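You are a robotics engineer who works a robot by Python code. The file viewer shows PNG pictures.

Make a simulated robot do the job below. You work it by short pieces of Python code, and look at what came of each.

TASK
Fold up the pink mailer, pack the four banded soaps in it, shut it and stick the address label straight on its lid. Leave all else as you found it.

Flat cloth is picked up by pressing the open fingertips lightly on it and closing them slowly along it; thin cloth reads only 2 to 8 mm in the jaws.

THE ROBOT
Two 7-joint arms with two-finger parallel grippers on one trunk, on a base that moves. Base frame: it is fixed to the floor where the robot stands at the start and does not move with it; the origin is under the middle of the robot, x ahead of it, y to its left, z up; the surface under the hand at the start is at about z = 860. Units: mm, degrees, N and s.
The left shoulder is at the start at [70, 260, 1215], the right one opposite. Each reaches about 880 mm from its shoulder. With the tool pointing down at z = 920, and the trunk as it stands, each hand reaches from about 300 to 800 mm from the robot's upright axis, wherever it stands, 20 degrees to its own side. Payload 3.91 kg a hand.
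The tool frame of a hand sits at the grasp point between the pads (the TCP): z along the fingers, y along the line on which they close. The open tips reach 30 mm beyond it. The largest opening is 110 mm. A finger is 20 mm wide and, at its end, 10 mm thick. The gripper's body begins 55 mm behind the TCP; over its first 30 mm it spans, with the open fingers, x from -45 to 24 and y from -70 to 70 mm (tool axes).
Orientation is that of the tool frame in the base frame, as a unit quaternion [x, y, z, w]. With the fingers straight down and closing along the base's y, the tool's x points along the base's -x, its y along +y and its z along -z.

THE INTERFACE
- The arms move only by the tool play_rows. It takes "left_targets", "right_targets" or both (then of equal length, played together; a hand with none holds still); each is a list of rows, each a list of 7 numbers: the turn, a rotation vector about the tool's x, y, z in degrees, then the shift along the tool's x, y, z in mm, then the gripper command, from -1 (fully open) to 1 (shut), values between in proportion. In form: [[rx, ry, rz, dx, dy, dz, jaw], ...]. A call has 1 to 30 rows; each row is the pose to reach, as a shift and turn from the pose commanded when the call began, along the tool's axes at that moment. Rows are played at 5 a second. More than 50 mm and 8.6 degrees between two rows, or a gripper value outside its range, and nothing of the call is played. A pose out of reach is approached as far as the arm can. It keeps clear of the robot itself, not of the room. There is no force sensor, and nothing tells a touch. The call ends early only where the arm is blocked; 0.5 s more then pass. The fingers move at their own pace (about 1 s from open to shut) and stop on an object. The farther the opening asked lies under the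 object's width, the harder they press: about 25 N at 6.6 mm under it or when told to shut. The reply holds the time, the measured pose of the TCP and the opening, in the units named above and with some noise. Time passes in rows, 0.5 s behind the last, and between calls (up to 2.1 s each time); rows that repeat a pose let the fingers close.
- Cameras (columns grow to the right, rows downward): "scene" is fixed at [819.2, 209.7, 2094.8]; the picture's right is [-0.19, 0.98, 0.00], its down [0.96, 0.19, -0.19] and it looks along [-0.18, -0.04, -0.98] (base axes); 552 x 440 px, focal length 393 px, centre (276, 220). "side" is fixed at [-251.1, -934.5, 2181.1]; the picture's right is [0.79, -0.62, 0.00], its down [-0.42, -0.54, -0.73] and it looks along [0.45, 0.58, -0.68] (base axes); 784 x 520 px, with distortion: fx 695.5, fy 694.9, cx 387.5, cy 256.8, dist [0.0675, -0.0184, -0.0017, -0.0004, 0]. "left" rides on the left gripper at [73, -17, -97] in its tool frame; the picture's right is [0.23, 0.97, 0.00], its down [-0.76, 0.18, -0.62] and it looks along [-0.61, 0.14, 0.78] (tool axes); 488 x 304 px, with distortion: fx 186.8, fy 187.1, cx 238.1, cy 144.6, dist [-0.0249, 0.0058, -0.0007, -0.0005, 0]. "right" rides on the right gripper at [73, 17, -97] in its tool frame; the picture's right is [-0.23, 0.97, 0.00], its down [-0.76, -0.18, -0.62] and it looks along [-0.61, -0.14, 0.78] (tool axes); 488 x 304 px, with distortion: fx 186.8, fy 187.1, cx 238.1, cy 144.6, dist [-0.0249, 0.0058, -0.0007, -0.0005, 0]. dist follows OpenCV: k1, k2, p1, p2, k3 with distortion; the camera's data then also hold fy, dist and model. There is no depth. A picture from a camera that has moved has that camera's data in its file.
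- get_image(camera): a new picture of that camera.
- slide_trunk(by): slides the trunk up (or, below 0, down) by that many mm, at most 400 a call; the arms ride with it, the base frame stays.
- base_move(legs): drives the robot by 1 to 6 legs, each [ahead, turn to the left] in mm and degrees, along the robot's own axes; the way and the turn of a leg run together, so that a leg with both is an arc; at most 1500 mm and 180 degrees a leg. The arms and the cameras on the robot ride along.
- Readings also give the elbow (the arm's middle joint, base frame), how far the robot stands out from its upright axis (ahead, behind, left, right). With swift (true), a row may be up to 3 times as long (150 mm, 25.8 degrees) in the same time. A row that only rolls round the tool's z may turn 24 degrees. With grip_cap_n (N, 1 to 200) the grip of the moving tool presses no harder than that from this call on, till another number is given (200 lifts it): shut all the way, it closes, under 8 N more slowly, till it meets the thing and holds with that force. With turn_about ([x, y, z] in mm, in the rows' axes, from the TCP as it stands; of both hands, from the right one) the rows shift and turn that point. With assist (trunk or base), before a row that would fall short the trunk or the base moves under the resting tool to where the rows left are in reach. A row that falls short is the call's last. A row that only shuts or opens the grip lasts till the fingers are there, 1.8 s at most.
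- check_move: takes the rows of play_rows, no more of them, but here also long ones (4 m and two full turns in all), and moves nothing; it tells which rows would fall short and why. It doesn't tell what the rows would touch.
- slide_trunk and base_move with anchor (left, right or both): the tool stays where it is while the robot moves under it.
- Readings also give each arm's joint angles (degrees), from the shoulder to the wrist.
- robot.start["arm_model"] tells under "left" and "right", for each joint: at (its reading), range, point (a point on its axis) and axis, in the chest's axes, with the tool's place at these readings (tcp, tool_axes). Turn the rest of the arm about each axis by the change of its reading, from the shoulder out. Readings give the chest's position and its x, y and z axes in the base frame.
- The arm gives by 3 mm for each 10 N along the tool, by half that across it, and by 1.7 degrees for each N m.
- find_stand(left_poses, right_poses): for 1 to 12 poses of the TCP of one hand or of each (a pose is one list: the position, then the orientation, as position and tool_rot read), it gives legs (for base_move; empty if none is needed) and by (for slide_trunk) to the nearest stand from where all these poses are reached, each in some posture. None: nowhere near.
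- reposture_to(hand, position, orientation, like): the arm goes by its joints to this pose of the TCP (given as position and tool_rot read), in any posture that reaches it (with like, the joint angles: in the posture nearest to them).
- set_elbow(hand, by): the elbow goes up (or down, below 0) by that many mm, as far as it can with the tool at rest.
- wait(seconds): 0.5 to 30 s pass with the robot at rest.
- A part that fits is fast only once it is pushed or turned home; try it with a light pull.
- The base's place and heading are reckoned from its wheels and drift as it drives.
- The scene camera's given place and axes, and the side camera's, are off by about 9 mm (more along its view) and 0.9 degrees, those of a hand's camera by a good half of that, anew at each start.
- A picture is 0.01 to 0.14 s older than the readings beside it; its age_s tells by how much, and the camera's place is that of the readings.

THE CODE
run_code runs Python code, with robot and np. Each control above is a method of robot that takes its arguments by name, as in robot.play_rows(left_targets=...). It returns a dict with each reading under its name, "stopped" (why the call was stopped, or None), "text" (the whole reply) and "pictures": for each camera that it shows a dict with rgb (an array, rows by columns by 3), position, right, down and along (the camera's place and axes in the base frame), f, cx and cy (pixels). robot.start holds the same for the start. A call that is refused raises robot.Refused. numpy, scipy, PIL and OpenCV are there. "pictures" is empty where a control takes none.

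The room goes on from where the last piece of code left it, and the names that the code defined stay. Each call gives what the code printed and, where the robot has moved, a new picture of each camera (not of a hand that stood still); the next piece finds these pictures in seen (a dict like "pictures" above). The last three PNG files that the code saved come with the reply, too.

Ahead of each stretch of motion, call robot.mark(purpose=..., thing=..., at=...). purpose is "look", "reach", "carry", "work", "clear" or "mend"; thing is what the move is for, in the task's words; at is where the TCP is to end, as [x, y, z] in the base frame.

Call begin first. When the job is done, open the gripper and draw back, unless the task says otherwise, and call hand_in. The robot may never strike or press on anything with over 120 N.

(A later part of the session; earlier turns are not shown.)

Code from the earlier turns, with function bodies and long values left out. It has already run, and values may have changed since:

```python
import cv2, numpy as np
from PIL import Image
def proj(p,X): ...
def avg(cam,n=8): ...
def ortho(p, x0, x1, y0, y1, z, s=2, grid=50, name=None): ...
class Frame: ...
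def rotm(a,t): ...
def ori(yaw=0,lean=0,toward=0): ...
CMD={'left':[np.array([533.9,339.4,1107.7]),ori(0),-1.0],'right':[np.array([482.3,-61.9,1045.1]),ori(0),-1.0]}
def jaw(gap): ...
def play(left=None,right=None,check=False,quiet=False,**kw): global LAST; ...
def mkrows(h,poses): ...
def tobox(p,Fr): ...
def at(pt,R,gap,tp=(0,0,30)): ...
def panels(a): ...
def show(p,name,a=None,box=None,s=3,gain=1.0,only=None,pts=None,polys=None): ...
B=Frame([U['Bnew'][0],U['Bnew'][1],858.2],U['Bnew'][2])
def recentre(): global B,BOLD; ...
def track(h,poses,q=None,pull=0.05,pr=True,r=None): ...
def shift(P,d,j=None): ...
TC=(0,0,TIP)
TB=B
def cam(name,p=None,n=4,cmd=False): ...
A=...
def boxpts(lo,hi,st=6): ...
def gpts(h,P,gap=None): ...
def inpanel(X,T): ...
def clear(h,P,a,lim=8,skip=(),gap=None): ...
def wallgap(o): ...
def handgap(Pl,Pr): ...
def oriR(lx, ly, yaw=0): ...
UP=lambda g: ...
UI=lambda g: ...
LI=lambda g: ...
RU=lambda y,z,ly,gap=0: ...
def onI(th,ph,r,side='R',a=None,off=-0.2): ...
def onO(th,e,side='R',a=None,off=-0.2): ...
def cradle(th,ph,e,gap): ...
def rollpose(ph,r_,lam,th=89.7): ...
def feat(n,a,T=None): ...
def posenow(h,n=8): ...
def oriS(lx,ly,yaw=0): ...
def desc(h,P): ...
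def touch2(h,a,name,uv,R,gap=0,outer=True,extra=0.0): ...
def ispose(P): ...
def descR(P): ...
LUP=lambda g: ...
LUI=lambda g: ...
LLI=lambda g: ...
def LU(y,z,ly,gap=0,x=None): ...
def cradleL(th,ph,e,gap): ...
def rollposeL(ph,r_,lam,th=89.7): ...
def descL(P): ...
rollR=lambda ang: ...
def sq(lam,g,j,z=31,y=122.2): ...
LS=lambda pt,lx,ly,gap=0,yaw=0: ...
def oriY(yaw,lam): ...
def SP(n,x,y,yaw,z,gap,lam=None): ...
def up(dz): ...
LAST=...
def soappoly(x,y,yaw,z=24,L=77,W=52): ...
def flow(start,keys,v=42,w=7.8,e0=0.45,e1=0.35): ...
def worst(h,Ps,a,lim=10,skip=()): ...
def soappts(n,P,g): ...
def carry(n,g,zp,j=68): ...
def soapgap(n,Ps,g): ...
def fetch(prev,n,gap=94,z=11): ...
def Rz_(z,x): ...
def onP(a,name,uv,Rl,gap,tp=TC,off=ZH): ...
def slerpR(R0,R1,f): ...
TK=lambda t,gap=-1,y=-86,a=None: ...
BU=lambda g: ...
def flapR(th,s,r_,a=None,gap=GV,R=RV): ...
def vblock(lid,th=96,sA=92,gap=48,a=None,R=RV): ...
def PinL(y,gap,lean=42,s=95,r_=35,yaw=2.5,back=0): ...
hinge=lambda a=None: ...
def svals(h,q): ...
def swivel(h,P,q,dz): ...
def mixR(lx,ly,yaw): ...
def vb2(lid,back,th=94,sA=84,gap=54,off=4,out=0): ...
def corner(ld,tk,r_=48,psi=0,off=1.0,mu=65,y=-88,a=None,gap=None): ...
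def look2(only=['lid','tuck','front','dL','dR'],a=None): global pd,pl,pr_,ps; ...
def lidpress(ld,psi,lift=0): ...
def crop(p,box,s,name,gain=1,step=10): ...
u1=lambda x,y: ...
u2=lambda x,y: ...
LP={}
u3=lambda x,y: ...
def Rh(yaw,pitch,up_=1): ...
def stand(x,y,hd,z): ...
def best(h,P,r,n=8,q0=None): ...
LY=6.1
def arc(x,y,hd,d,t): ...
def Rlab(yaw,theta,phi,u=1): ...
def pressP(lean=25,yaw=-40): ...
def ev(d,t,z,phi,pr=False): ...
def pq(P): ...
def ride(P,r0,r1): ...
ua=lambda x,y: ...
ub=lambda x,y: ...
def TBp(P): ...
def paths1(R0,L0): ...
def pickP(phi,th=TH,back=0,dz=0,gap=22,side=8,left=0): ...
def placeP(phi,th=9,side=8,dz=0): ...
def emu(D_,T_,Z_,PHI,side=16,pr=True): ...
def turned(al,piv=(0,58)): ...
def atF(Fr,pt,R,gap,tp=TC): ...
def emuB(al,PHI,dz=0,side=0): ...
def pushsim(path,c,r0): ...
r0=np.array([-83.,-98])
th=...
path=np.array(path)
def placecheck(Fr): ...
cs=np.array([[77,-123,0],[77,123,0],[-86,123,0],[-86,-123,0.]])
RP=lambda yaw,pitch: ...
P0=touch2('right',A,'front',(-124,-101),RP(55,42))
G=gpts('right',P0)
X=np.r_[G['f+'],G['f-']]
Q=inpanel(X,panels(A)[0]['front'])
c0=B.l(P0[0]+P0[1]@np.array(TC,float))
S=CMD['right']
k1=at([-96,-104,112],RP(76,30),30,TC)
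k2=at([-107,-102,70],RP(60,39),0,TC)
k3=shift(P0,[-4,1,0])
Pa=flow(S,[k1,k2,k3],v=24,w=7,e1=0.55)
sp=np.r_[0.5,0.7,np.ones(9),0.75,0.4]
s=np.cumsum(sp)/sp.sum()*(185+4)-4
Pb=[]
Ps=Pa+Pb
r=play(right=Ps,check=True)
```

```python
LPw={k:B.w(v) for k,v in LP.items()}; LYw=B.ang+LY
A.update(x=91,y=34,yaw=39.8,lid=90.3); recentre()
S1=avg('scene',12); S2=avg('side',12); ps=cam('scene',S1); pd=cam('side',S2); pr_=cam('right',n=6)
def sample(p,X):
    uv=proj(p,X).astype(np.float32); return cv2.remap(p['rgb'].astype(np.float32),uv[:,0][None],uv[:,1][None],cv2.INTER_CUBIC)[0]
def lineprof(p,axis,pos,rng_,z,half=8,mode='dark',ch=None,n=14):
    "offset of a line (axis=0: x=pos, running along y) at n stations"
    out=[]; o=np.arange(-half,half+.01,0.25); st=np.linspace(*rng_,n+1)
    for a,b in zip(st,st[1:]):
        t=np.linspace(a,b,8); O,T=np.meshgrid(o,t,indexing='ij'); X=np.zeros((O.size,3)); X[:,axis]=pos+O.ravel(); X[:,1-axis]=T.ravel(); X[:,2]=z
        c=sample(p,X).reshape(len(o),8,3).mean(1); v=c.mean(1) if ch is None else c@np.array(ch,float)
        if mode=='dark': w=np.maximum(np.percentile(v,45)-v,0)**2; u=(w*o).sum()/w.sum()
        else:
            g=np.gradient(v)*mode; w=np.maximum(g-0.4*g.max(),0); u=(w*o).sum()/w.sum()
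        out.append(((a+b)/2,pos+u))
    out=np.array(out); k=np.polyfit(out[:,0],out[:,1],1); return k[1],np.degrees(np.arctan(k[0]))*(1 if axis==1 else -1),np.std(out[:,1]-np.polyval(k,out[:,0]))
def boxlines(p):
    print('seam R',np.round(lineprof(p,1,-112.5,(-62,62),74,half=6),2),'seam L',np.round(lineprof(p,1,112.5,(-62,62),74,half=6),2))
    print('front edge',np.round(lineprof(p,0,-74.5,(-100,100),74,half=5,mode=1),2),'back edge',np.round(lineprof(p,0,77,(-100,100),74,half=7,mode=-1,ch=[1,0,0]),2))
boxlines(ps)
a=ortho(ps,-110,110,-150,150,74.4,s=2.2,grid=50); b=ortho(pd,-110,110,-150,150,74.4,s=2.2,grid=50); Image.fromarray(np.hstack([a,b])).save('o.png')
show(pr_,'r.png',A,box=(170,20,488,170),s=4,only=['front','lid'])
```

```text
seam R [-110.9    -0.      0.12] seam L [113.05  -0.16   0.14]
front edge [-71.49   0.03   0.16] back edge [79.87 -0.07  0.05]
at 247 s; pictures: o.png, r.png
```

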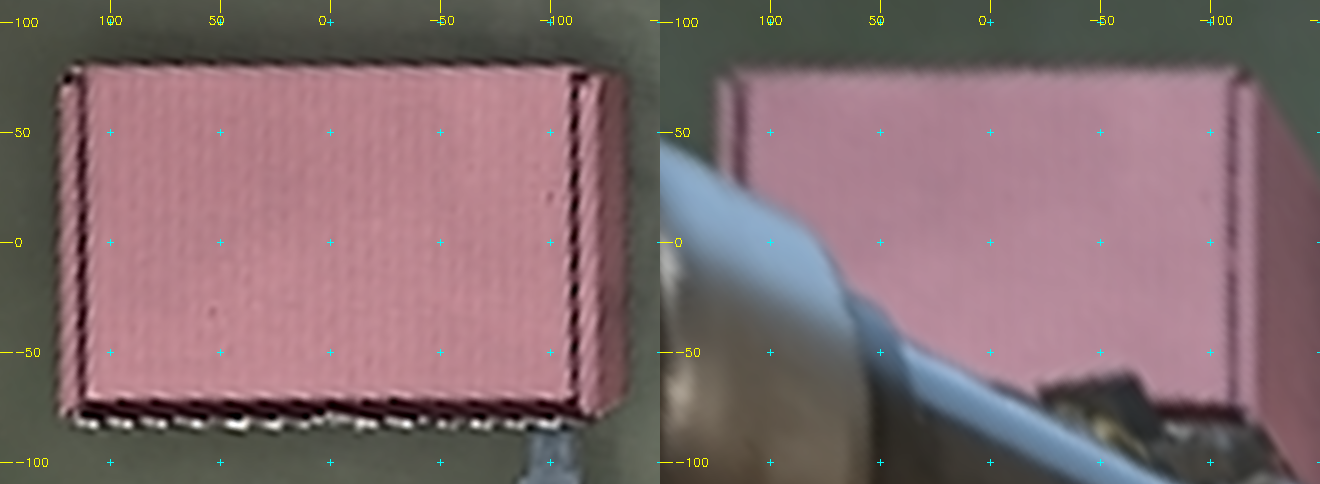

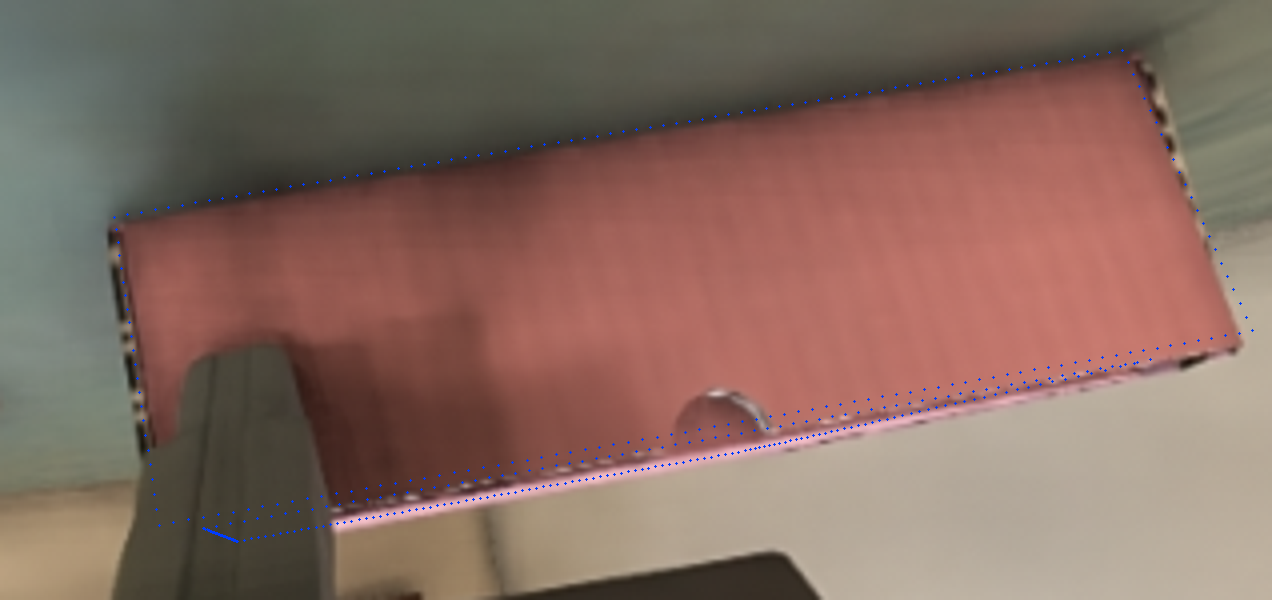

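```python
A.update(x=3,y=1.1,yaw=-0.05); recentre(); A.update(front=84,tuck=88)
nearw=(LPw['nearL']+LPw['nearR'])/2
D=Frame(np.array([nearw[0],nearw[1],858.2]),LYw); ZL=74.5   # label frame: origin under the near edge's middle
def pickP(x=17,y=0,dz=0,th=6,gap=24): return atF(D,[x,y,ZL+dz],Rlab(0,th,0),gap)
S=CMD['right']; E=pickP(x=-28,dz=4)
k1=(S[0]+B.v([-22,-8,26]),slerpR(S[1],E[1],0.04),S[2])
k2=(TB.w([-35,-440,150]),slerpR(S[1],E[1],0.45),jaw(12))
k3=(TB.w([-60,-760,140]),slerpR(S[1],E[1],0.88),jaw(24))
k4=(E[0]+D.v([-12,25,14]),E[1],E[2])
Ps=flow(S,[k1,k2,k3,k4,E],v=46,w=7.8)
o=track('right',Ps); print(len(Ps),worst('right',Ps[1:6],A,lim=20))
for P,x in list(zip(Ps,o))[::2]:
    G=gpts('right',P); print(TBp(P),min((round(v[:,2].min()),k) for k,v in G.items()),np.round(x[0]),np.round(TB.l(B.w(x[2][3]))),np.round(TB.l(B.w(x[2][5]))))
r=play(right=Ps,check=True)
```

```text
right maxerr 0.0 min margin [ 7. 53. 74. 17.  3. 58.  7.] end q [-38.  33.  29.  36.  25.  57. 158.] elbow [-653. -370.  303.] max elbow y -352
20 {}
[ -19. -210.   64.] (56, 'f+') [ 10.  39. -73. 117.  44. -53.  29.] [-139. -612.  258.] [-146. -322.  209.]
[ -25. -259.   99.] (89, 'f-') [  1.  44. -71. 125.  55. -43.  29.] [-164. -657.  273.] [-166. -377.  223.]
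[ -18. -323.  124.] (111, 'cam') [ -7.  51. -69. 127.  62. -29.  42.] [-181. -707.  306.] [-179. -441.  224.]
[  -9. -397.  138.] (118, 'cam') [-17.  57. -66. 125.  68. -16.  60.] [-195. -745.  341.] [-189. -505.  213.]
[  -9. -478.  142.] (107, 'body') [-27.  60. -61. 119.  76.  -5.  81.] [-216. -770.  367.] [-204. -569.  197.]
[ -16. -571.  142.] (97, 'body') [-44.  57. -45. 110.  78.   3. 105.] [-266. -792.  389.] [-224. -640.  181.]
[ -24. -670.  140.] (90, 'body') [-54.  54. -33.  97.  81.   7. 131.] [-305. -800.  402.] [-241. -713.  168.]
[ -28. -764.  136.] (85, 'body') [-59.  48. -21.  83.  77.  11. 155.] [-342. -799.  404.] [-248. -785.  160.]
[ -28. -856.  115.] (66, 'body') [-56.  31.  15.  69.  45.  33. 160.] [-413. -757.  360.] [-249. -857.  138.]
[ -18. -927.   86.] (39, 'body') [-43.  31.  26.  43.  32.  51. 162.] [-362. -735.  313.] [-239. -922.  109.]
every row is in reach
at 247 s; pictures: scene, side
```

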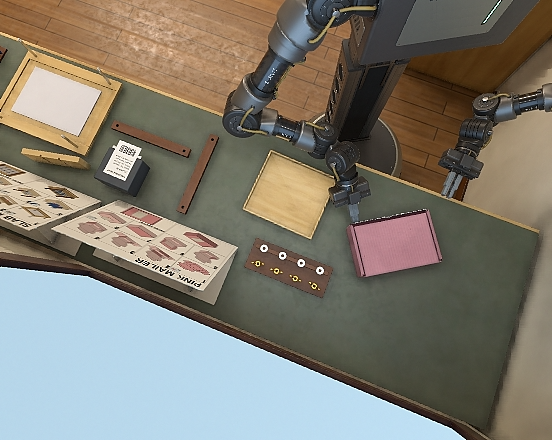

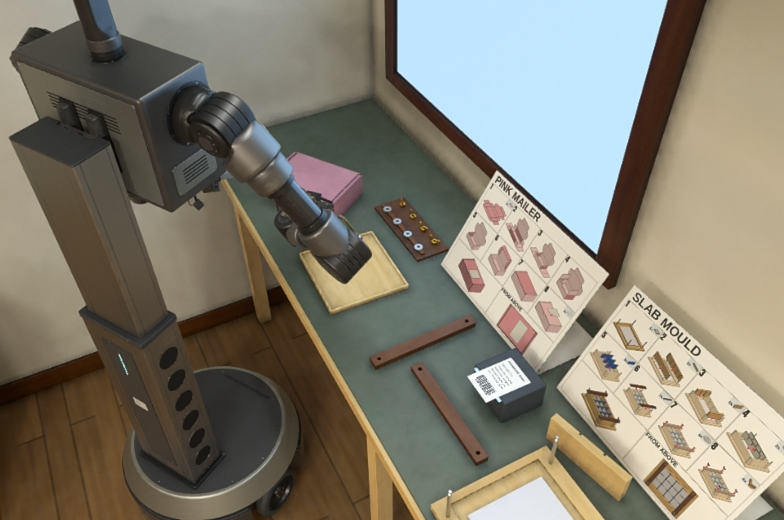

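```python
k2=(TB.w([30,-440,140]),slerpR(S[1],E[1],0.5),jaw(12))
k3=(TB.w([25,-740,130]),slerpR(S[1],E[1],0.92),jaw(24))
k4=(E[0]+D.v([-3,40,20]),E[1],E[2])
Ps=flow(S,[k1,k2,k3,k4,E],v=46,w=7.8)
o=track('right',Ps); print(len(Ps),worst('right',Ps[1:7],A,lim=25))
disp=D.w(boxpts((-2,-58,0),(142,58,76),6)); from scipy.spatial import cKDTree
tr=cKDTree(B.l(disp))
for P,x in list(zip(Ps,o)):
    G=gpts('right',P); print(TBp(P),min((round(v[:,2].min()),k) for k,v in G.items()),'disp',round(min(tr.query(v)[0].min() for v in G.values())),np.round(x[0]))
r=play(right=Ps,check=True)
```

```text
right maxerr 0.0 min margin [12. 55. 74. 21.  5. 58.  4.] end q [-38.  33.  29.  35.  27.  57. 159.] elbow [-652. -371.  303.] max elbow y -359
22 {}
[ -19. -210.   64.] (56, 'f+') disp 547 [ 10.  39. -73. 117.  44. -53.  29.]
[ -20. -228.   80.] (71, 'f-') disp 531 [  7.  41. -72. 121.  49. -49.  29.]
[ -11. -251.   92.] (83, 'f-') disp 508 [  4.  44. -71. 122.  51. -44.  33.]
[  -0. -276.  103.] (92, 'f-') disp 483 [  1.  48. -70. 123.  53. -39.  40.]
[  13. -303.  112.] (100, 'f-') disp 457 [ -1.  51. -69. 123.  55. -34.  47.]
[  26. -331.  120.] (104, 'cam') disp 431 [ -4.  54. -67. 122.  58. -28.  55.]
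[  39. -362.  125.] (106, 'cam') disp 405 [ -7.  56. -66. 120.  60. -23.  64.]
[  50. -394.  129.] (105, 'body') disp 379 [-10.  58. -64. 118.  63. -19.  73.]
[  59. -429.  131.] (100, 'body') disp 353 [-13.  59. -62. 115.  66. -15.  82.]
[  64. -467.  132.] (95, 'body') disp 321 [-17.  60. -60. 112.  70. -12.  92.]
[  68. -511.  133.] (90, 'body') disp 287 [-22.  61. -57. 108.  73.  -9. 103.]
[  69. -557.  133.] (85, 'body') disp 254 [-27.  61. -53. 103.  76.  -7. 115.]
[  69. -605.  132.] (82, 'body') disp 218 [-32.  60. -48.  98.  78.  -6. 126.]
[  66. -653.  131.] (80, 'body') disp 177 [-37.  59. -42.  93.  79.  -5. 138.]
[  62. -699.  129.] (78, 'body') disp 140 [-42.  58. -37.  87.  78.  -4. 149.]
[  57. -742.  126.] (76, 'body') disp 108 [-45.  56. -31.  81.  77.  -2. 158.]
[  42. -782.  123.] (73, 'body') disp 90 [-49.  53. -26.  75.  75.   2. 166.]
[  18. -822.  117.] (68, 'body') disp 53 [-54.  40.   1.  73.  56.  19. 163.]
[  -3. -861.  109.] (61, 'body') disp 27 [-53.  36.   7.  65.  52.  28. 168.]
[ -13. -900.   99.] (51, 'body') disp 31 [-48.  32.  19.  55.  40.  40. 165.]
[ -12. -926.   86.] (39, 'body') disp 29 [-42.  32.  25.  43.  33.  50. 163.]
[ -11. -940.   78.] (31, 'body') disp 27 [-38.  33.  29.  35.  27.  57. 159.]
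every row is in reach
at 247 s; pictures: scene, side
```

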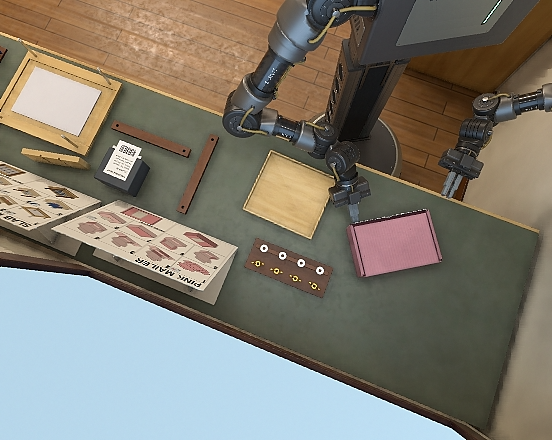

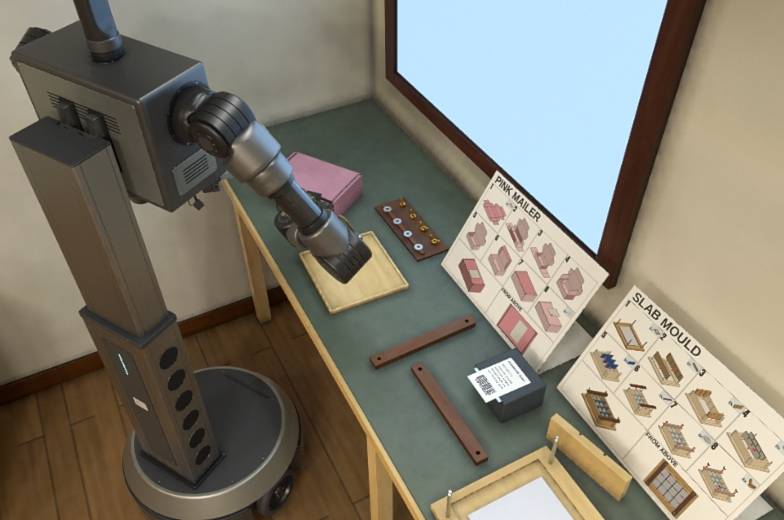

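```python
k2=(TB.w([25,-440,140]),slerpR(S[1],E[1],0.46),jaw(12))
k3=(TB.w([15,-740,132]),slerpR(S[1],E[1],0.84),jaw(24))
k4=(E[0]+D.v([-6,40,20]),slerpR(S[1],E[1],0.985),E[2])
Ps=flow(S,[k1,k2,k3,k4,E],v=46,w=7.8)
o=track('right',Ps); print(len(Ps),round(min(tr.query(v)[0].min() for P in Ps[-8:] for v in gpts('right',P).values())))
r=play(right=Ps,check=True)
if 'every row' in r['text']:
    robot.mark(purpose='reach',thing='address label',at=[float(x) for x in Ps[-1][0]])
    play(right=Ps)
def camF(name,Fr,n=5,p=None):
    q=cam(name,p,n); w=dict(q); w['position']=B.w(q['position'])
    for k in('right','down','along'): w[k]=B.R@np.array(q[k])
    return tobox(w,Fr)
LAB=lambda z=ZL:np.array([[0,38,z],[114,38,z],[114,-38,z],[0,-38,z]],float)
qr=camF('right',D); qs=camF('scene',D); qd=camF('side',D)
show(qr,'r.png',None,s=2.5,polys=[LAB()])
a=ortho(qs,-120,160,-110,110,ZL,s=2.5,grid=50); b=ortho(qd,-120,160,-110,110,ZL,s=2.5,grid=50); Image.fromarray(np.hstack([a,b])).save('o.png')
```

```text
right maxerr 0.0 min margin [13. 56. 74. 21.  3. 58.  2.] end q [-37.  33.  26.  33.  30.  57. 162.] elbow [-648. -372.  301.] max elbow y -365
20 27
every row is in reach
t 252.0 stopped None chest z 1422.0
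left box [-132.39  189.53  107.8 ] err [-1.45  2.13 -1.55] rot [0.2  0.09 0.21] gap 6.4 
    q [31.2, 31.8, -118.0, 99.2, 69.6, -11.0, 37.9] elbow [-292.  531.  267.]
right box [-513.79 -703.74   80.3 ] err [ 1.36  0.11 -1.6 ] rot [ 0.   -0.4   0.18] gap 24.0 
    q [-34.6, 34.0, 23.8, 28.7, 34.7, 58.8, 166.5] elbow [-632. -375.  297.]
at 252 s; pictures: scene, right, side, r.png, o.png
```

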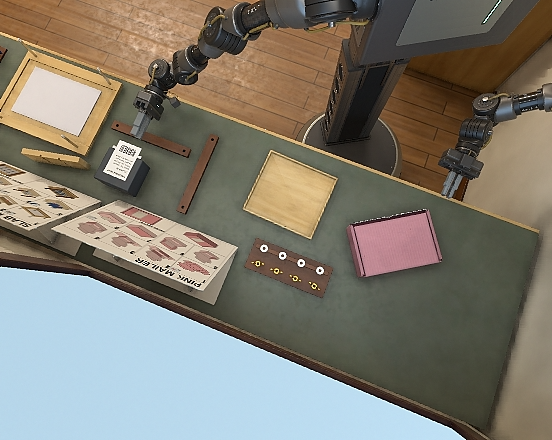

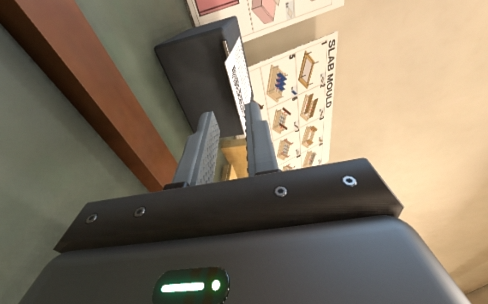

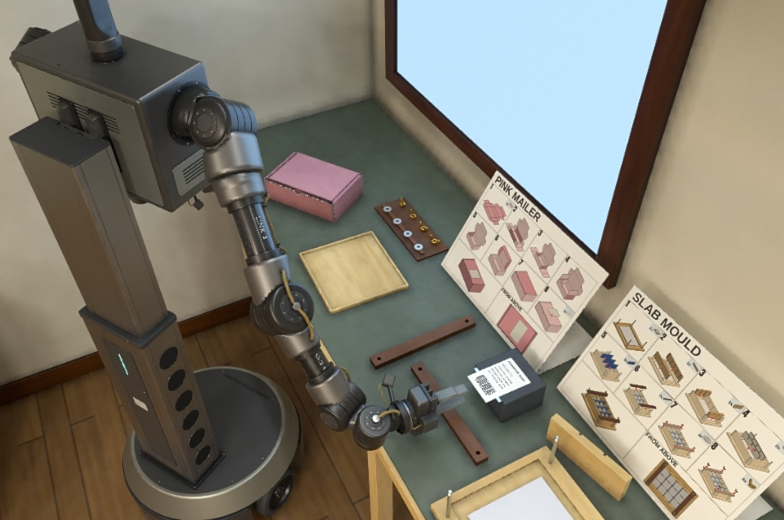

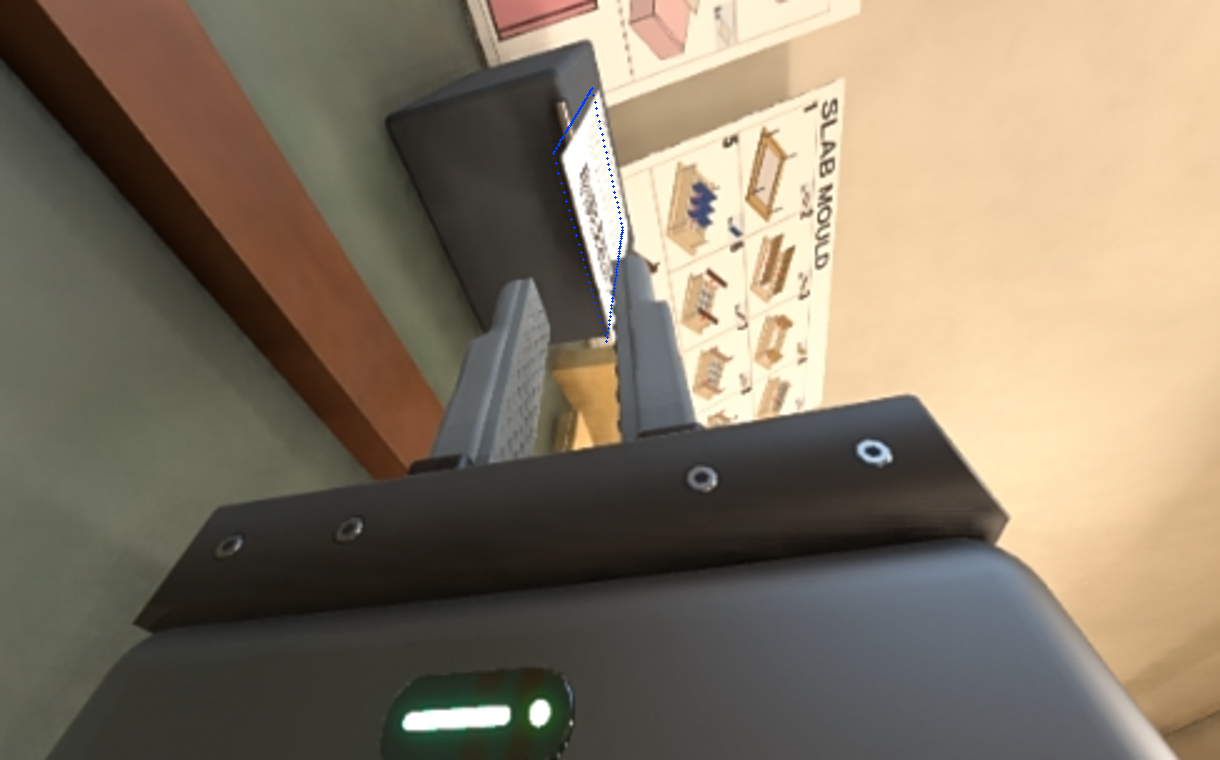

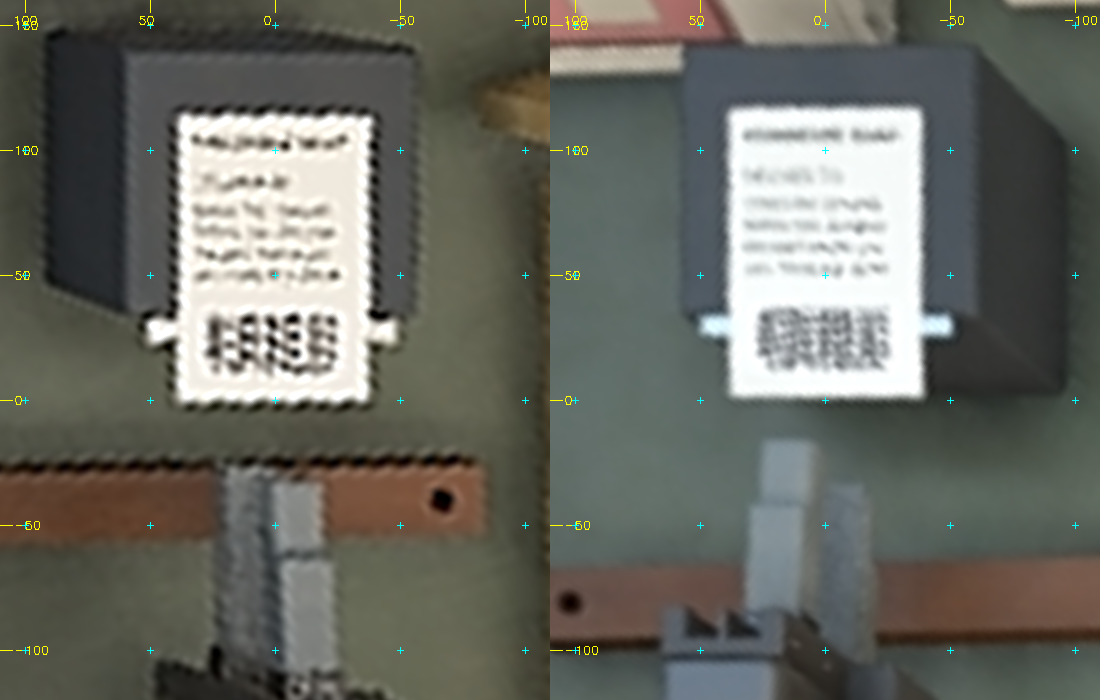

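```python
def lablines(p,z=ZL,x0=0,y0=0,L=114,W=76):
    a=lineprof(p,1,y0+W/2,(x0+40,x0+L-8),z,half=7,mode=-1,n=8); b=lineprof(p,1,y0-W/2,(x0+40,x0+L-8),z,half=7,mode=1,n=8)
    c=lineprof(p,0,x0,(y0-30,y0+30),z,half=7,mode=1,n=6); d=lineprof(p,0,x0+L,(y0-30,y0+30),z,half=7,mode=-1,n=6)
    print('left',np.round(a,2),'right',np.round(b,2),'near',np.round(c,2),'far',np.round(d,2))
lablines(camF('scene',D,12)); lablines(camF('side',D,12))
show(qr,'r.png',None,box=(195,10,275,150),s=9,polys=[LAB()]); print(qr['position'])
```

```text
left [38.55  0.02  0.09] right [-38.18   0.41   0.14] near [-0.25  0.18  0.15] far [113.93  -0.09   0.2 ]
left [38.97 -0.25  0.17] right [-38.17  -0.22   0.07] near [ 1.35 -0.29  0.04] far [117.07   0.02   0.06]
[-155.04   73.48  113.9 ]
at 252 s; pictures: r.png
```

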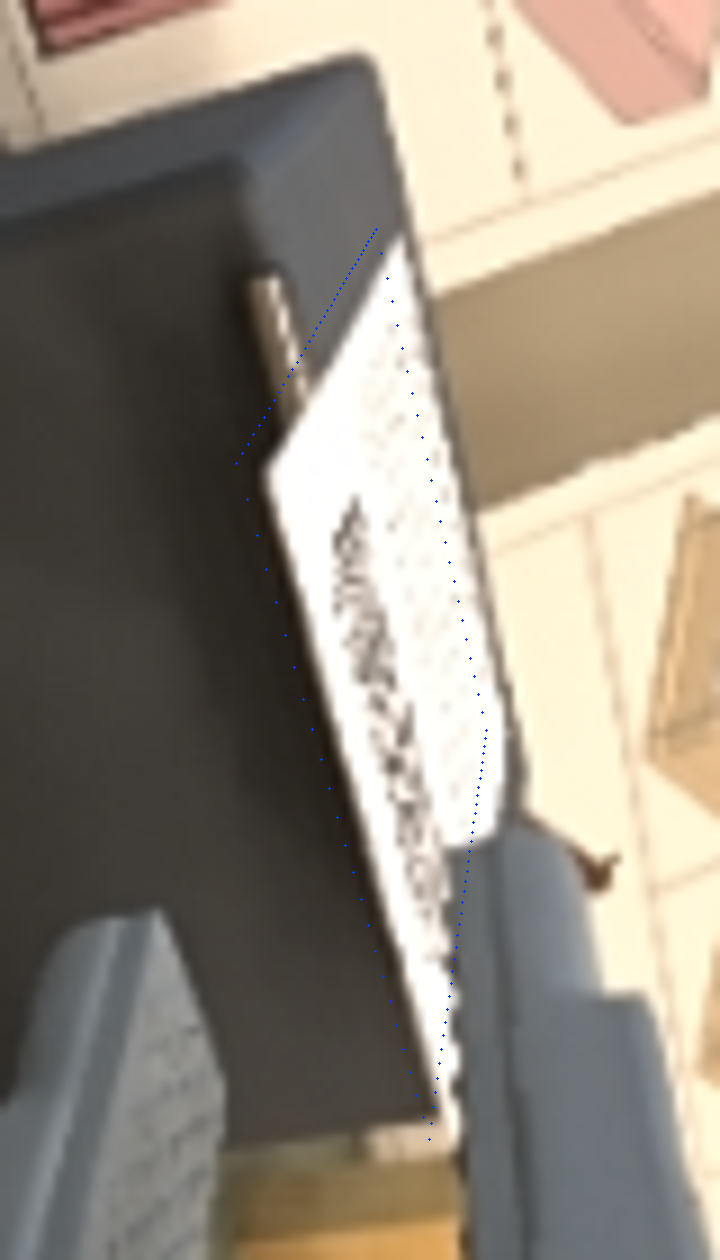

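```python
G_=pickP(x=16.5,dz=3,gap=20)
Ps=flow(CMD['right'],[G_],v=16,w=5)
Ps+= [(G_[0],G_[1],1.0)]
r=play(right=Ps,check=True)
if 'every row' in r['text']:
    robot.mark(purpose='reach',thing='address label',at=[float(x) for x in G_[0]])
    play(right=Ps,grip_cap_n=200)
qr=camF('right',D); qs=camF('scene',D); qd=camF('side',D)
show(qr,'r.png',None,box=(150,0,330,170),s=6,polys=[LAB(76)])
a=ortho(qs,-60,160,-110,110,ZL,s=2.5,grid=50); b=ortho(qd,-60,160,-110,110,ZL,s=2.5,grid=50); Image.fromarray(np.hstack([a,b])).save('o.png')
```

```text
every row is in reach
t 253.7 stopped None chest z 1421.8
left box [-132.15  190.4   106.6 ] err [-1.21  3.   -2.75] rot [0.08 0.06 0.13] gap 6.4 
    q [31.2, 31.8, -118.0, 99.2, 69.6, -11.0, 37.8] elbow [-292.  531.  267.]
right box [-477.55 -728.95   81.7 ] err [ 0.55 -0.45  0.8 ] rot [-0.38 -0.52  0.24] gap 0.2 
    q [-30.4, 37.1, 27.2, 26.9, 22.7, 58.9, 156.7] elbow [-610. -396.  296.]
at 254 s; pictures: scene, right, side, r.png, o.png
```

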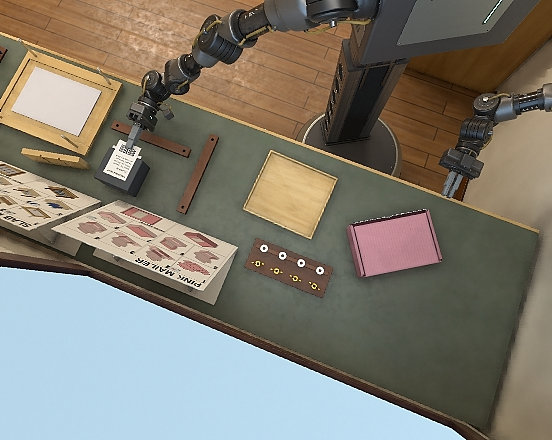

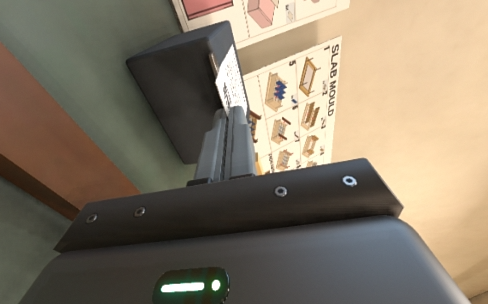

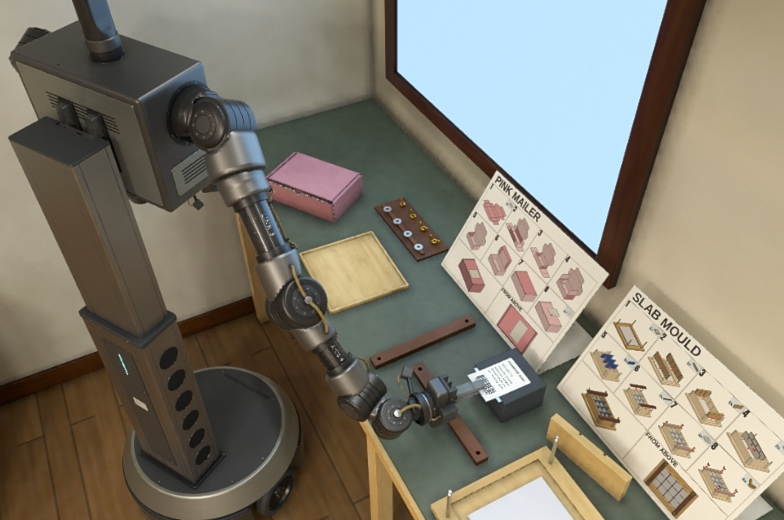

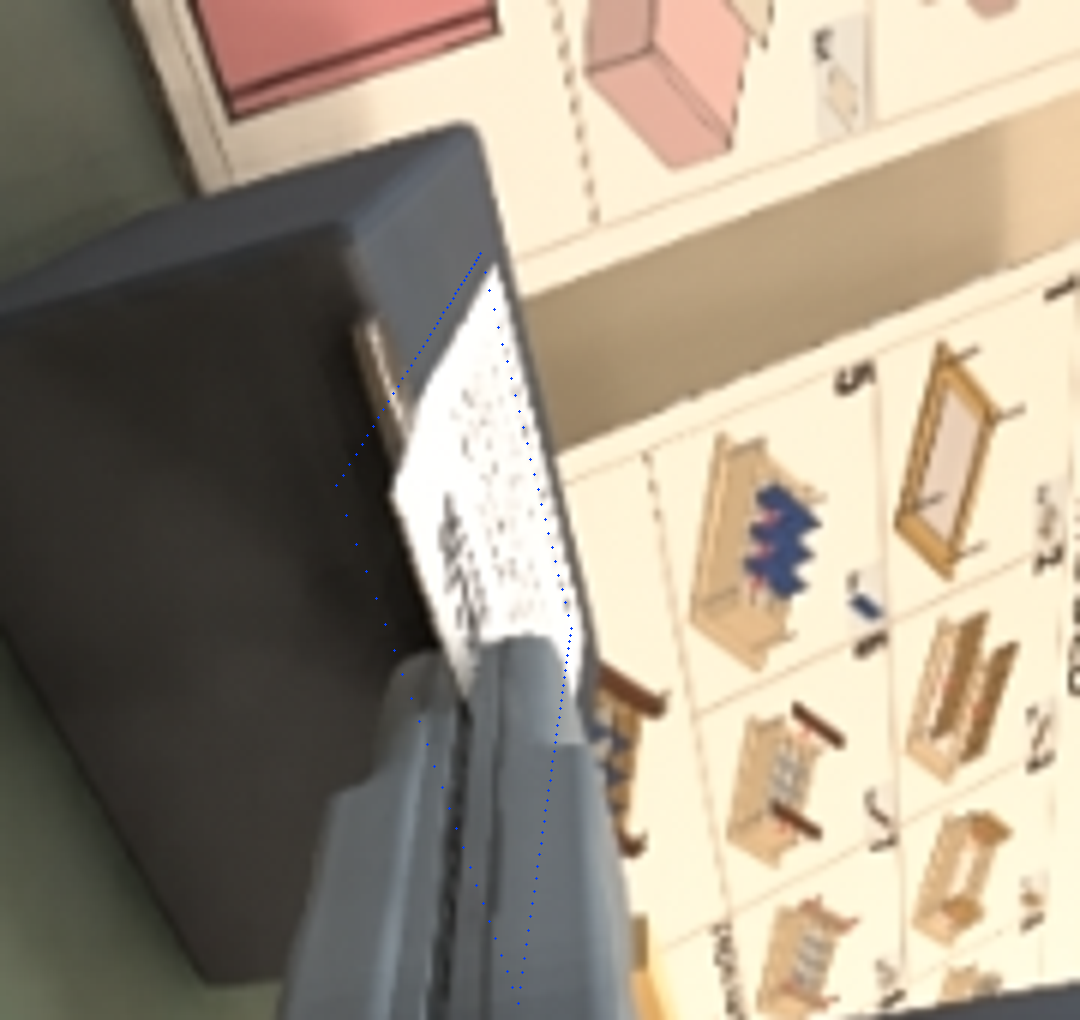

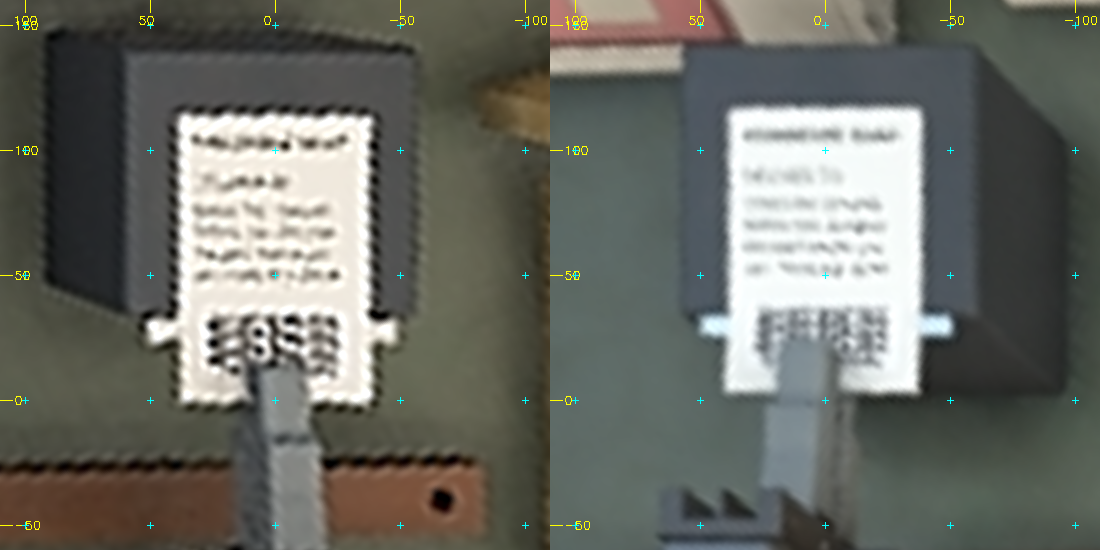

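```python
def peel(l,al=40,th=None):
    a=np.radians(al); th=6+min(1,l/70)*16 if th is None else th
    return pickP(x=16.5+l*(1-np.cos(a)),dz=2+l*np.sin(a),th=th,gap=-1)
Ps=flow(CMD['right'],[peel(20,32),peel(48)],v=10,w=4)
r=play(right=Ps,check=True)
if 'every row' in r['text']:
    robot.mark(purpose='work',thing='address label (peel it off the dispenser)',at=[float(x) for x in Ps[-1][0]])
    play(right=Ps)
qr=camF('right',D); qs=camF('scene',D); qd=camF('side',D)
show(qr,'r.png',None,box=(100,0,330,170),s=5,polys=[LAB(76)])
a=ortho(qs,-60,160,-110,110,ZL,s=2.5,grid=50); b=ortho(qd,-60,160,-110,110,ZL,s=2.5,grid=50); Image.fromarray(np.hstack([a,b])).save('o.png')
```

```text
every row is in reach
t 256.1 stopped None chest z 1422.0
left box [-131.29  188.77  107.6 ] err [-0.36  1.37 -1.75] rot [0.16 0.2  0.12] gap 6.4 
    q [31.3, 31.9, -118.0, 99.4, 69.6, -11.1, 37.7] elbow [-294.  532.  266.]
right box [-468.02 -736.63  114.4 ] err [-0.29 -1.22 -2.44] rot [ 0.05 -0.38  0.15] gap 0.1 
    q [-50.0, 38.5, 32.8, 56.4, 11.1, 34.9, 153.9] elbow [-690. -399.  361.]
at 256 s; pictures: scene, right, side, r.png, o.png
```

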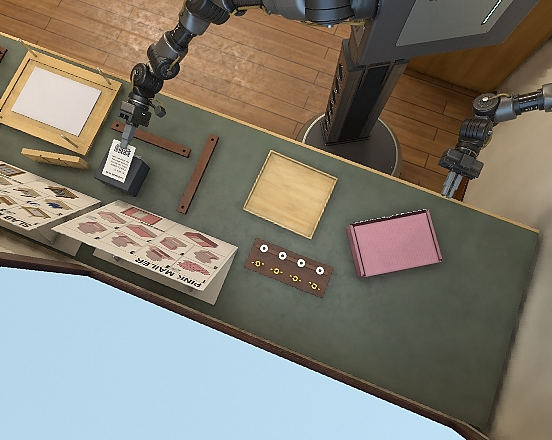

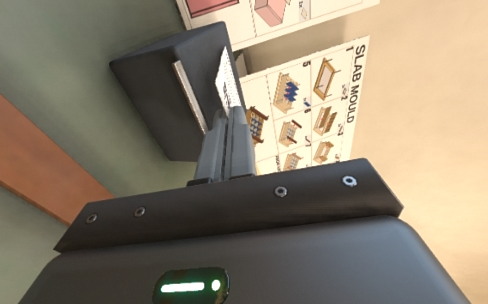

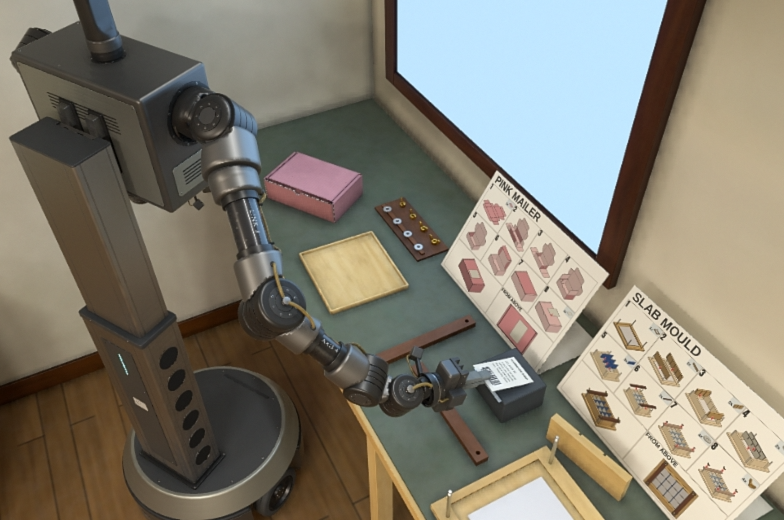

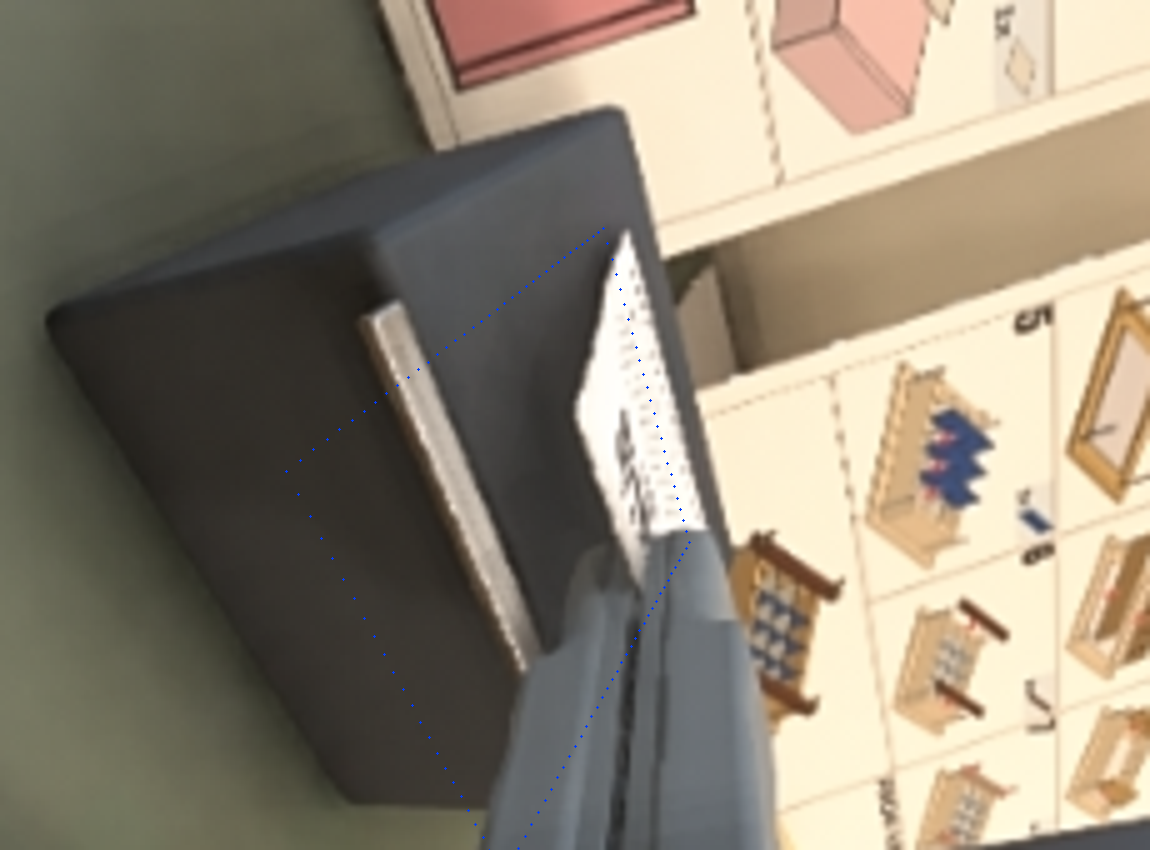

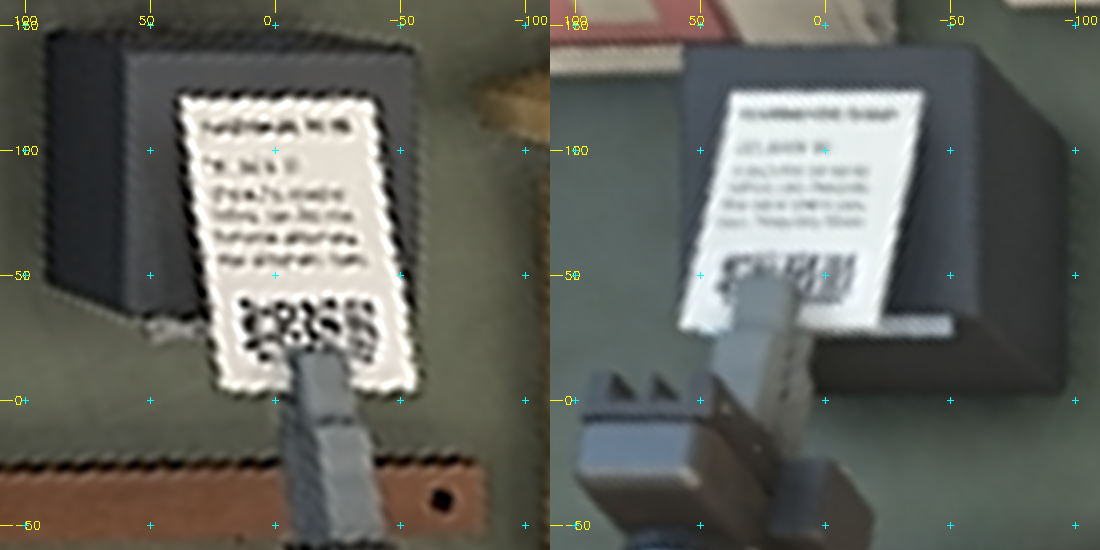

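```python
print('box in TB',np.round(TB.l(B.o)),B.ang-TB.ang)
LX0,LY0=-1.0,-19.0; ZLID=74.4
def holdP(h,th,dx=0,dy=0,yaw=0,gap=-1): return at([LX0-57+17+dx,LY0+dy,ZLID+h],Rlab(yaw,th,0),gap,TC)
print('right',[ (round(b[0]),np.round(b[1]).astype(int).tolist()) for b in (best('right',holdP(h,th),LAST,4,[-7,14,-59,98,52,-5,97]) for h,th in((45,4),(12,7),(12,14)))])
for yaw,lean,tow in((-60,30,120),(-60,38,120),(-45,35,135),(-90,35,90),(-75,35,105),(-90,35,130),(-120,35,130),(-180,35,130)):
    s=f'{yaw} {lean} {tow}: '
    for x_,y_,z_ in((50,-40,75),(-50,0,75),(20,20,140)):
        P=at([x_,y_,z_],ori(yaw,lean,tow),6,TC); b=best('left',P,LAST,4,[70,20,-100,60,-30,0,50]); s+=' | '+('none' if b is None else f'm{b[0]:.0f} {np.round(b[1]).astype(int).tolist()} ey{b[2][3][1]:.0f}')
    print(s,handgap(at([25,-19,75],ori(yaw,lean,tow),6,TC),holdP(12,7)))
```

```text
box in TB [ 17. -69.   0.] 32.21263023772991
right [(33, [-4, 10, -53, 95, 51, -3, 96]), (32, [-3, 9, -53, 90, 50, -3, 99]), (33, [-3, 10, -53, 96, 50, -14, 95])]
-60 30 120:  | m19 [60, -4, -82, 54, -46, -23, 70] ey107 | m30 [57, 7, -89, 86, -47, -36, 88] ey170 | m31 [68, 9, -88, 82, -53, -25, 91] ey194 (38, 'f-', 'f+')
-60 38 120:  | m24 [59, 1, -88, 63, -34, -21, 71] ey136 | m35 [53, 12, -90, 90, -34, -37, 77] ey189 | m37 [63, 14, -87, 88, -43, -28, 84] ey214 (36, 'f-', 'f+')
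-45 35 135:  | m21 [57, -2, -85, 64, -37, -35, 84] ey118 | m32 [48, 9, -82, 91, -41, -53, 88] ey158 | m33 [62, 10, -84, 88, -51, -42, 101] ey192 (30, 'body', 'f+')
-90 35 90:  | m14 [67, -9, -100, 37, -42, 15, 49] ey90 | m32 [62, 9, -94, 78, -43, -9, 58] ey188 | m33 [71, 10, -93, 72, -47, 2, 59] ey202 (48, 'f-', 'f+')
-75 35 105:  | m21 [63, -2, -92, 52, -40, -5, 61] ey122 | m34 [58, 11, -91, 85, -40, -23, 70] ey191 | m35 [68, 12, -90, 80, -46, -13, 73] ey211 (43, 'f-', 'f+')
-90 35 130:  | m22 [52, -1, -74, 63, -39, -36, 29] ey113 | m32 [46, 9, -79, 90, -42, -50, 41] ey160 | m33 [68, 10, -94, 89, -45, -34, 61] ey203 (31, 'body', 'f+')
-120 35 130:  | m21 [65, -2, -99, 64, -34, -25, 22] ey126 | m32 [48, 9, -81, 90, -41, -49, 13] ey163 | m34 [62, 11, -84, 88, -49, -37, 25] ey197 (32, 'f-', 'f+')
-180 35 130:  | m22 [55, -1, -80, 63, -38, -34, -56] ey118 | m32 [48, 9, -81, 90, -41, -49, -47] ey163 | m32 [75, 9, -105, 89, -38, -30, -21] ey202 (41, 'motor', 'f+')
at 256 s; pictures: none, as the robot has not moved
```

```python
RL=ori(-60,35,120)
S=CMD['right']; H=holdP(45,4,dx=-4)
k1=pickP(x=22,y=18,dz=58,th=9,gap=-1)
k2=atF(TB,[20,-740,150],Rlab(8,6,0),-1); k3=atF(TB,[15,-400,150],Rlab(24,5,0),-1); k4=(H[0]+B.v([-12,-70,16]),H[1],1.0)
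PR=flow(S,[k1,k2,k3,k4,H],v=44,w=6)
o=track('right',PR); print(len(PR),worst('right',PR[-9:],A,lim=30))
def labtip(P): return P[0]+P[1]@np.array([0,-8,32.5+97])
print([np.round(TB.l(labtip(P))).astype(int).tolist() for P in PR[::2]])
SL=CMD['left']; EL=at([35,45,150],RL,6,TC)
m1=at([-55,125,135],B.R.T@slerpR(SL[1],EL[1],0.15),6,TC); m2=at([0,75,150],B.R.T@slerpR(SL[1],EL[1],0.6),6,TC)
PL=flow(SL,[m1,m2,EL],v=20,w=5); ol=track('left',PL); print(len(PL),wallgap(ol),worst('left',PL,A,lim=30),[round(TB.l(B.w(x[2][3]))[1]) for x in ol])
print([(round(TB.l(B.w(v))[:,0].max()),round(v[:,2].min())) for v in (gpts('left',P)['cam'] for P in PL)])
PL=[tuple(SL)]*(len(PR)-len(PL))+PL
print(min(handgap(a,b) for a,b in list(zip(PL,PR))[-5:]))
r=play(left=PL,right=PR,check=True)
```

```text
right maxerr 0.0 min margin [ 14.  11. 106.  26.  74.  78.  21.] end q [-19. -12. -14.  99.   9.   6.  76.] elbow [-565.  -69.  205.] max elbow y -69
23 {}
[[135, -940, 86], [131, -902, 117], [122, -807, 128], [113, -708, 132], [108, -618, 133], [106, -528, 133], [104, -439, 133], [102, -351, 134], [104, -261, 132], [104, -174, 126], [89, -95, 115], [71, -58, 105]]
left maxerr 0.0 min margin [97. 38. 32. 36. 18. 76. 82.] end q [ 71.  15. -95.  87. -42. -22.  90.] elbow [-106.  419.  442.] max elbow y 535
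16 [32, 208, 272] {} [227, 230, 234, 239, 245, 251, 259, 267, 272, 273, 269, 263, 254, 243, 234, 229]
[(-282, 31), (-269, 41), (-255, 53), (-241, 65), (-228, 76), (-215, 89), (-203, 104), (-190, 120), (-177, 135), (-164, 150), (-150, 162), (-136, 173), (-120, 183), (-105, 193), (-93, 199), (-87, 202)]
(87, 'f-', 'f+')
every row is in reach
at 256 s; pictures: scene, side
```

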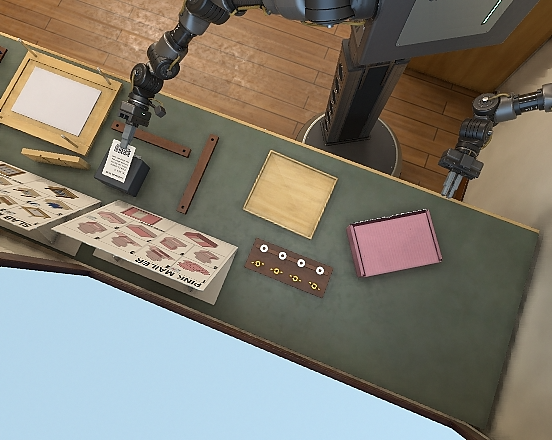

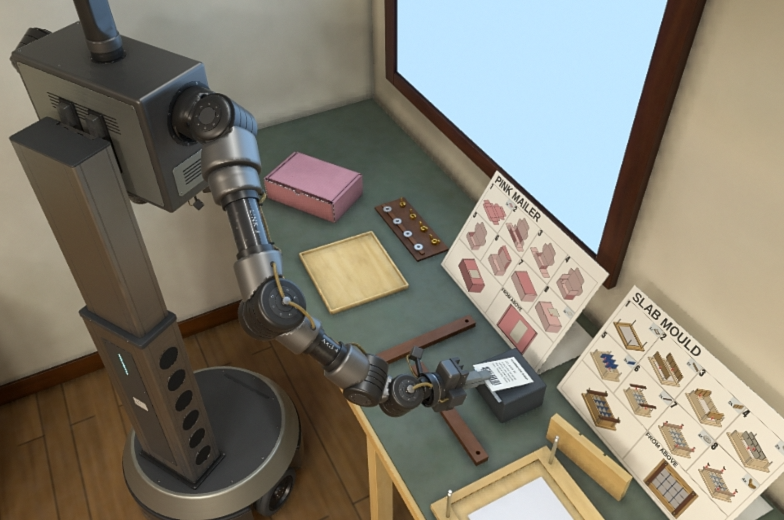

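```python
H=holdP(58,3,dx=-4)
k2=atF(TB,[20,-740,155],Rlab(8,5,0),-1); k3=atF(TB,[15,-400,155],Rlab(24,4,0),-1); k4=(H[0]+B.v([-12,-70,12]),H[1],1.0)
PR=flow(S,[k1,k2,k3,k4,H],v=44,w=6); o=track('right',PR)
EL=at([38,50,145],RL,6,TC)
m1=at([-35,105,118],B.R.T@slerpR(SL[1],EL[1],0.12),6,TC); m2=at([15,68,135],B.R.T@slerpR(SL[1],EL[1],0.55),6,TC)
PL=flow(SL,[m1,m2,EL],v=20,w=5.5); ol=track('left',PL); w=worst('left',PL,A,lim=30); print(len(PR),len(PL),wallgap(ol),w)
cz=[(round(TB.l(B.w(v))[:,0].max()),round(v[:,2].min())) for v in (gpts('left',P)['cam'] for P in PL)]; print(cz)
PL=[tuple(SL)]*(len(PR)-len(PL))+PL
r=play(left=PL,right=PR,check=True)
if 'every row' in r['text'] and wallgap(ol)[0]>30 and min(w.values(),default=99)>15 and all(z>20 for x,z in cz):
    robot.mark(purpose='carry',thing='address label',at=[float(x) for x in H[0]])
    play(left=PL,right=PR)
    pl=cam('left'); pr_=cam('right'); ps=cam('scene',n=8); pd=cam('side',n=8)
    TG=LAB(ZLID)+[LX0-57,LY0,0]
    Image.fromarray(np.vstack([show(pl,None,A,s=2.2,only=['lid'],polys=[TG]),show(pr_,None,A,s=2.2,only=['lid'],polys=[TG])])).save('h.png')
```

```text
right maxerr 0.0 min margin [ 14.  11. 105.  26.  74.  78.  21.] end q [-19. -12. -15. 101.   9.   5.  75.] elbow [-567.  -69.  206.] max elbow y -69
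left maxerr 0.0 min margin [96. 39. 32. 43. 17. 80. 84.] end q [ 69.  16. -92.  86. -43. -22.  88.] elbow [-110.  423.  432.] max elbow y 532
23 17 [46, 208, 268] {'cam/table': 27, 'f-/oL': 30, 'f-/sL': 29, 'f+/sL': 30, 'f-/lid': 29}
[(-281, 27), (-266, 29), (-249, 33), (-233, 39), (-218, 45), (-204, 52), (-191, 62), (-179, 77), (-167, 95), (-156, 113), (-146, 131), (-136, 146), (-124, 159), (-112, 172), (-100, 185), (-91, 193), (-87, 197)]
every row is in reach
t 261.0 stopped None chest z 1421.9
left box [ 28.15  67.81 170.7 ] err [-0.53  1.66 -0.92] rot [-0.    0.21  0.27] gap 6.4 
    q [77.8, 14.1, -107.5, 87.7, -33.6, -17.7, 96.4] elbow [-95. 413. 476.]
right box [-77.29 -18.69 136.  ] err [0.16 0.31 1.9 ] rot [-0.09 -0.12  0.  ] gap 0.1 
    q [-18.0, -7.9, -20.3, 100.6, 15.8, 4.5, 78.3] elbow [-561.  -92.  200.]
at 261 s; pictures: scene, right, left, side, h.png
```

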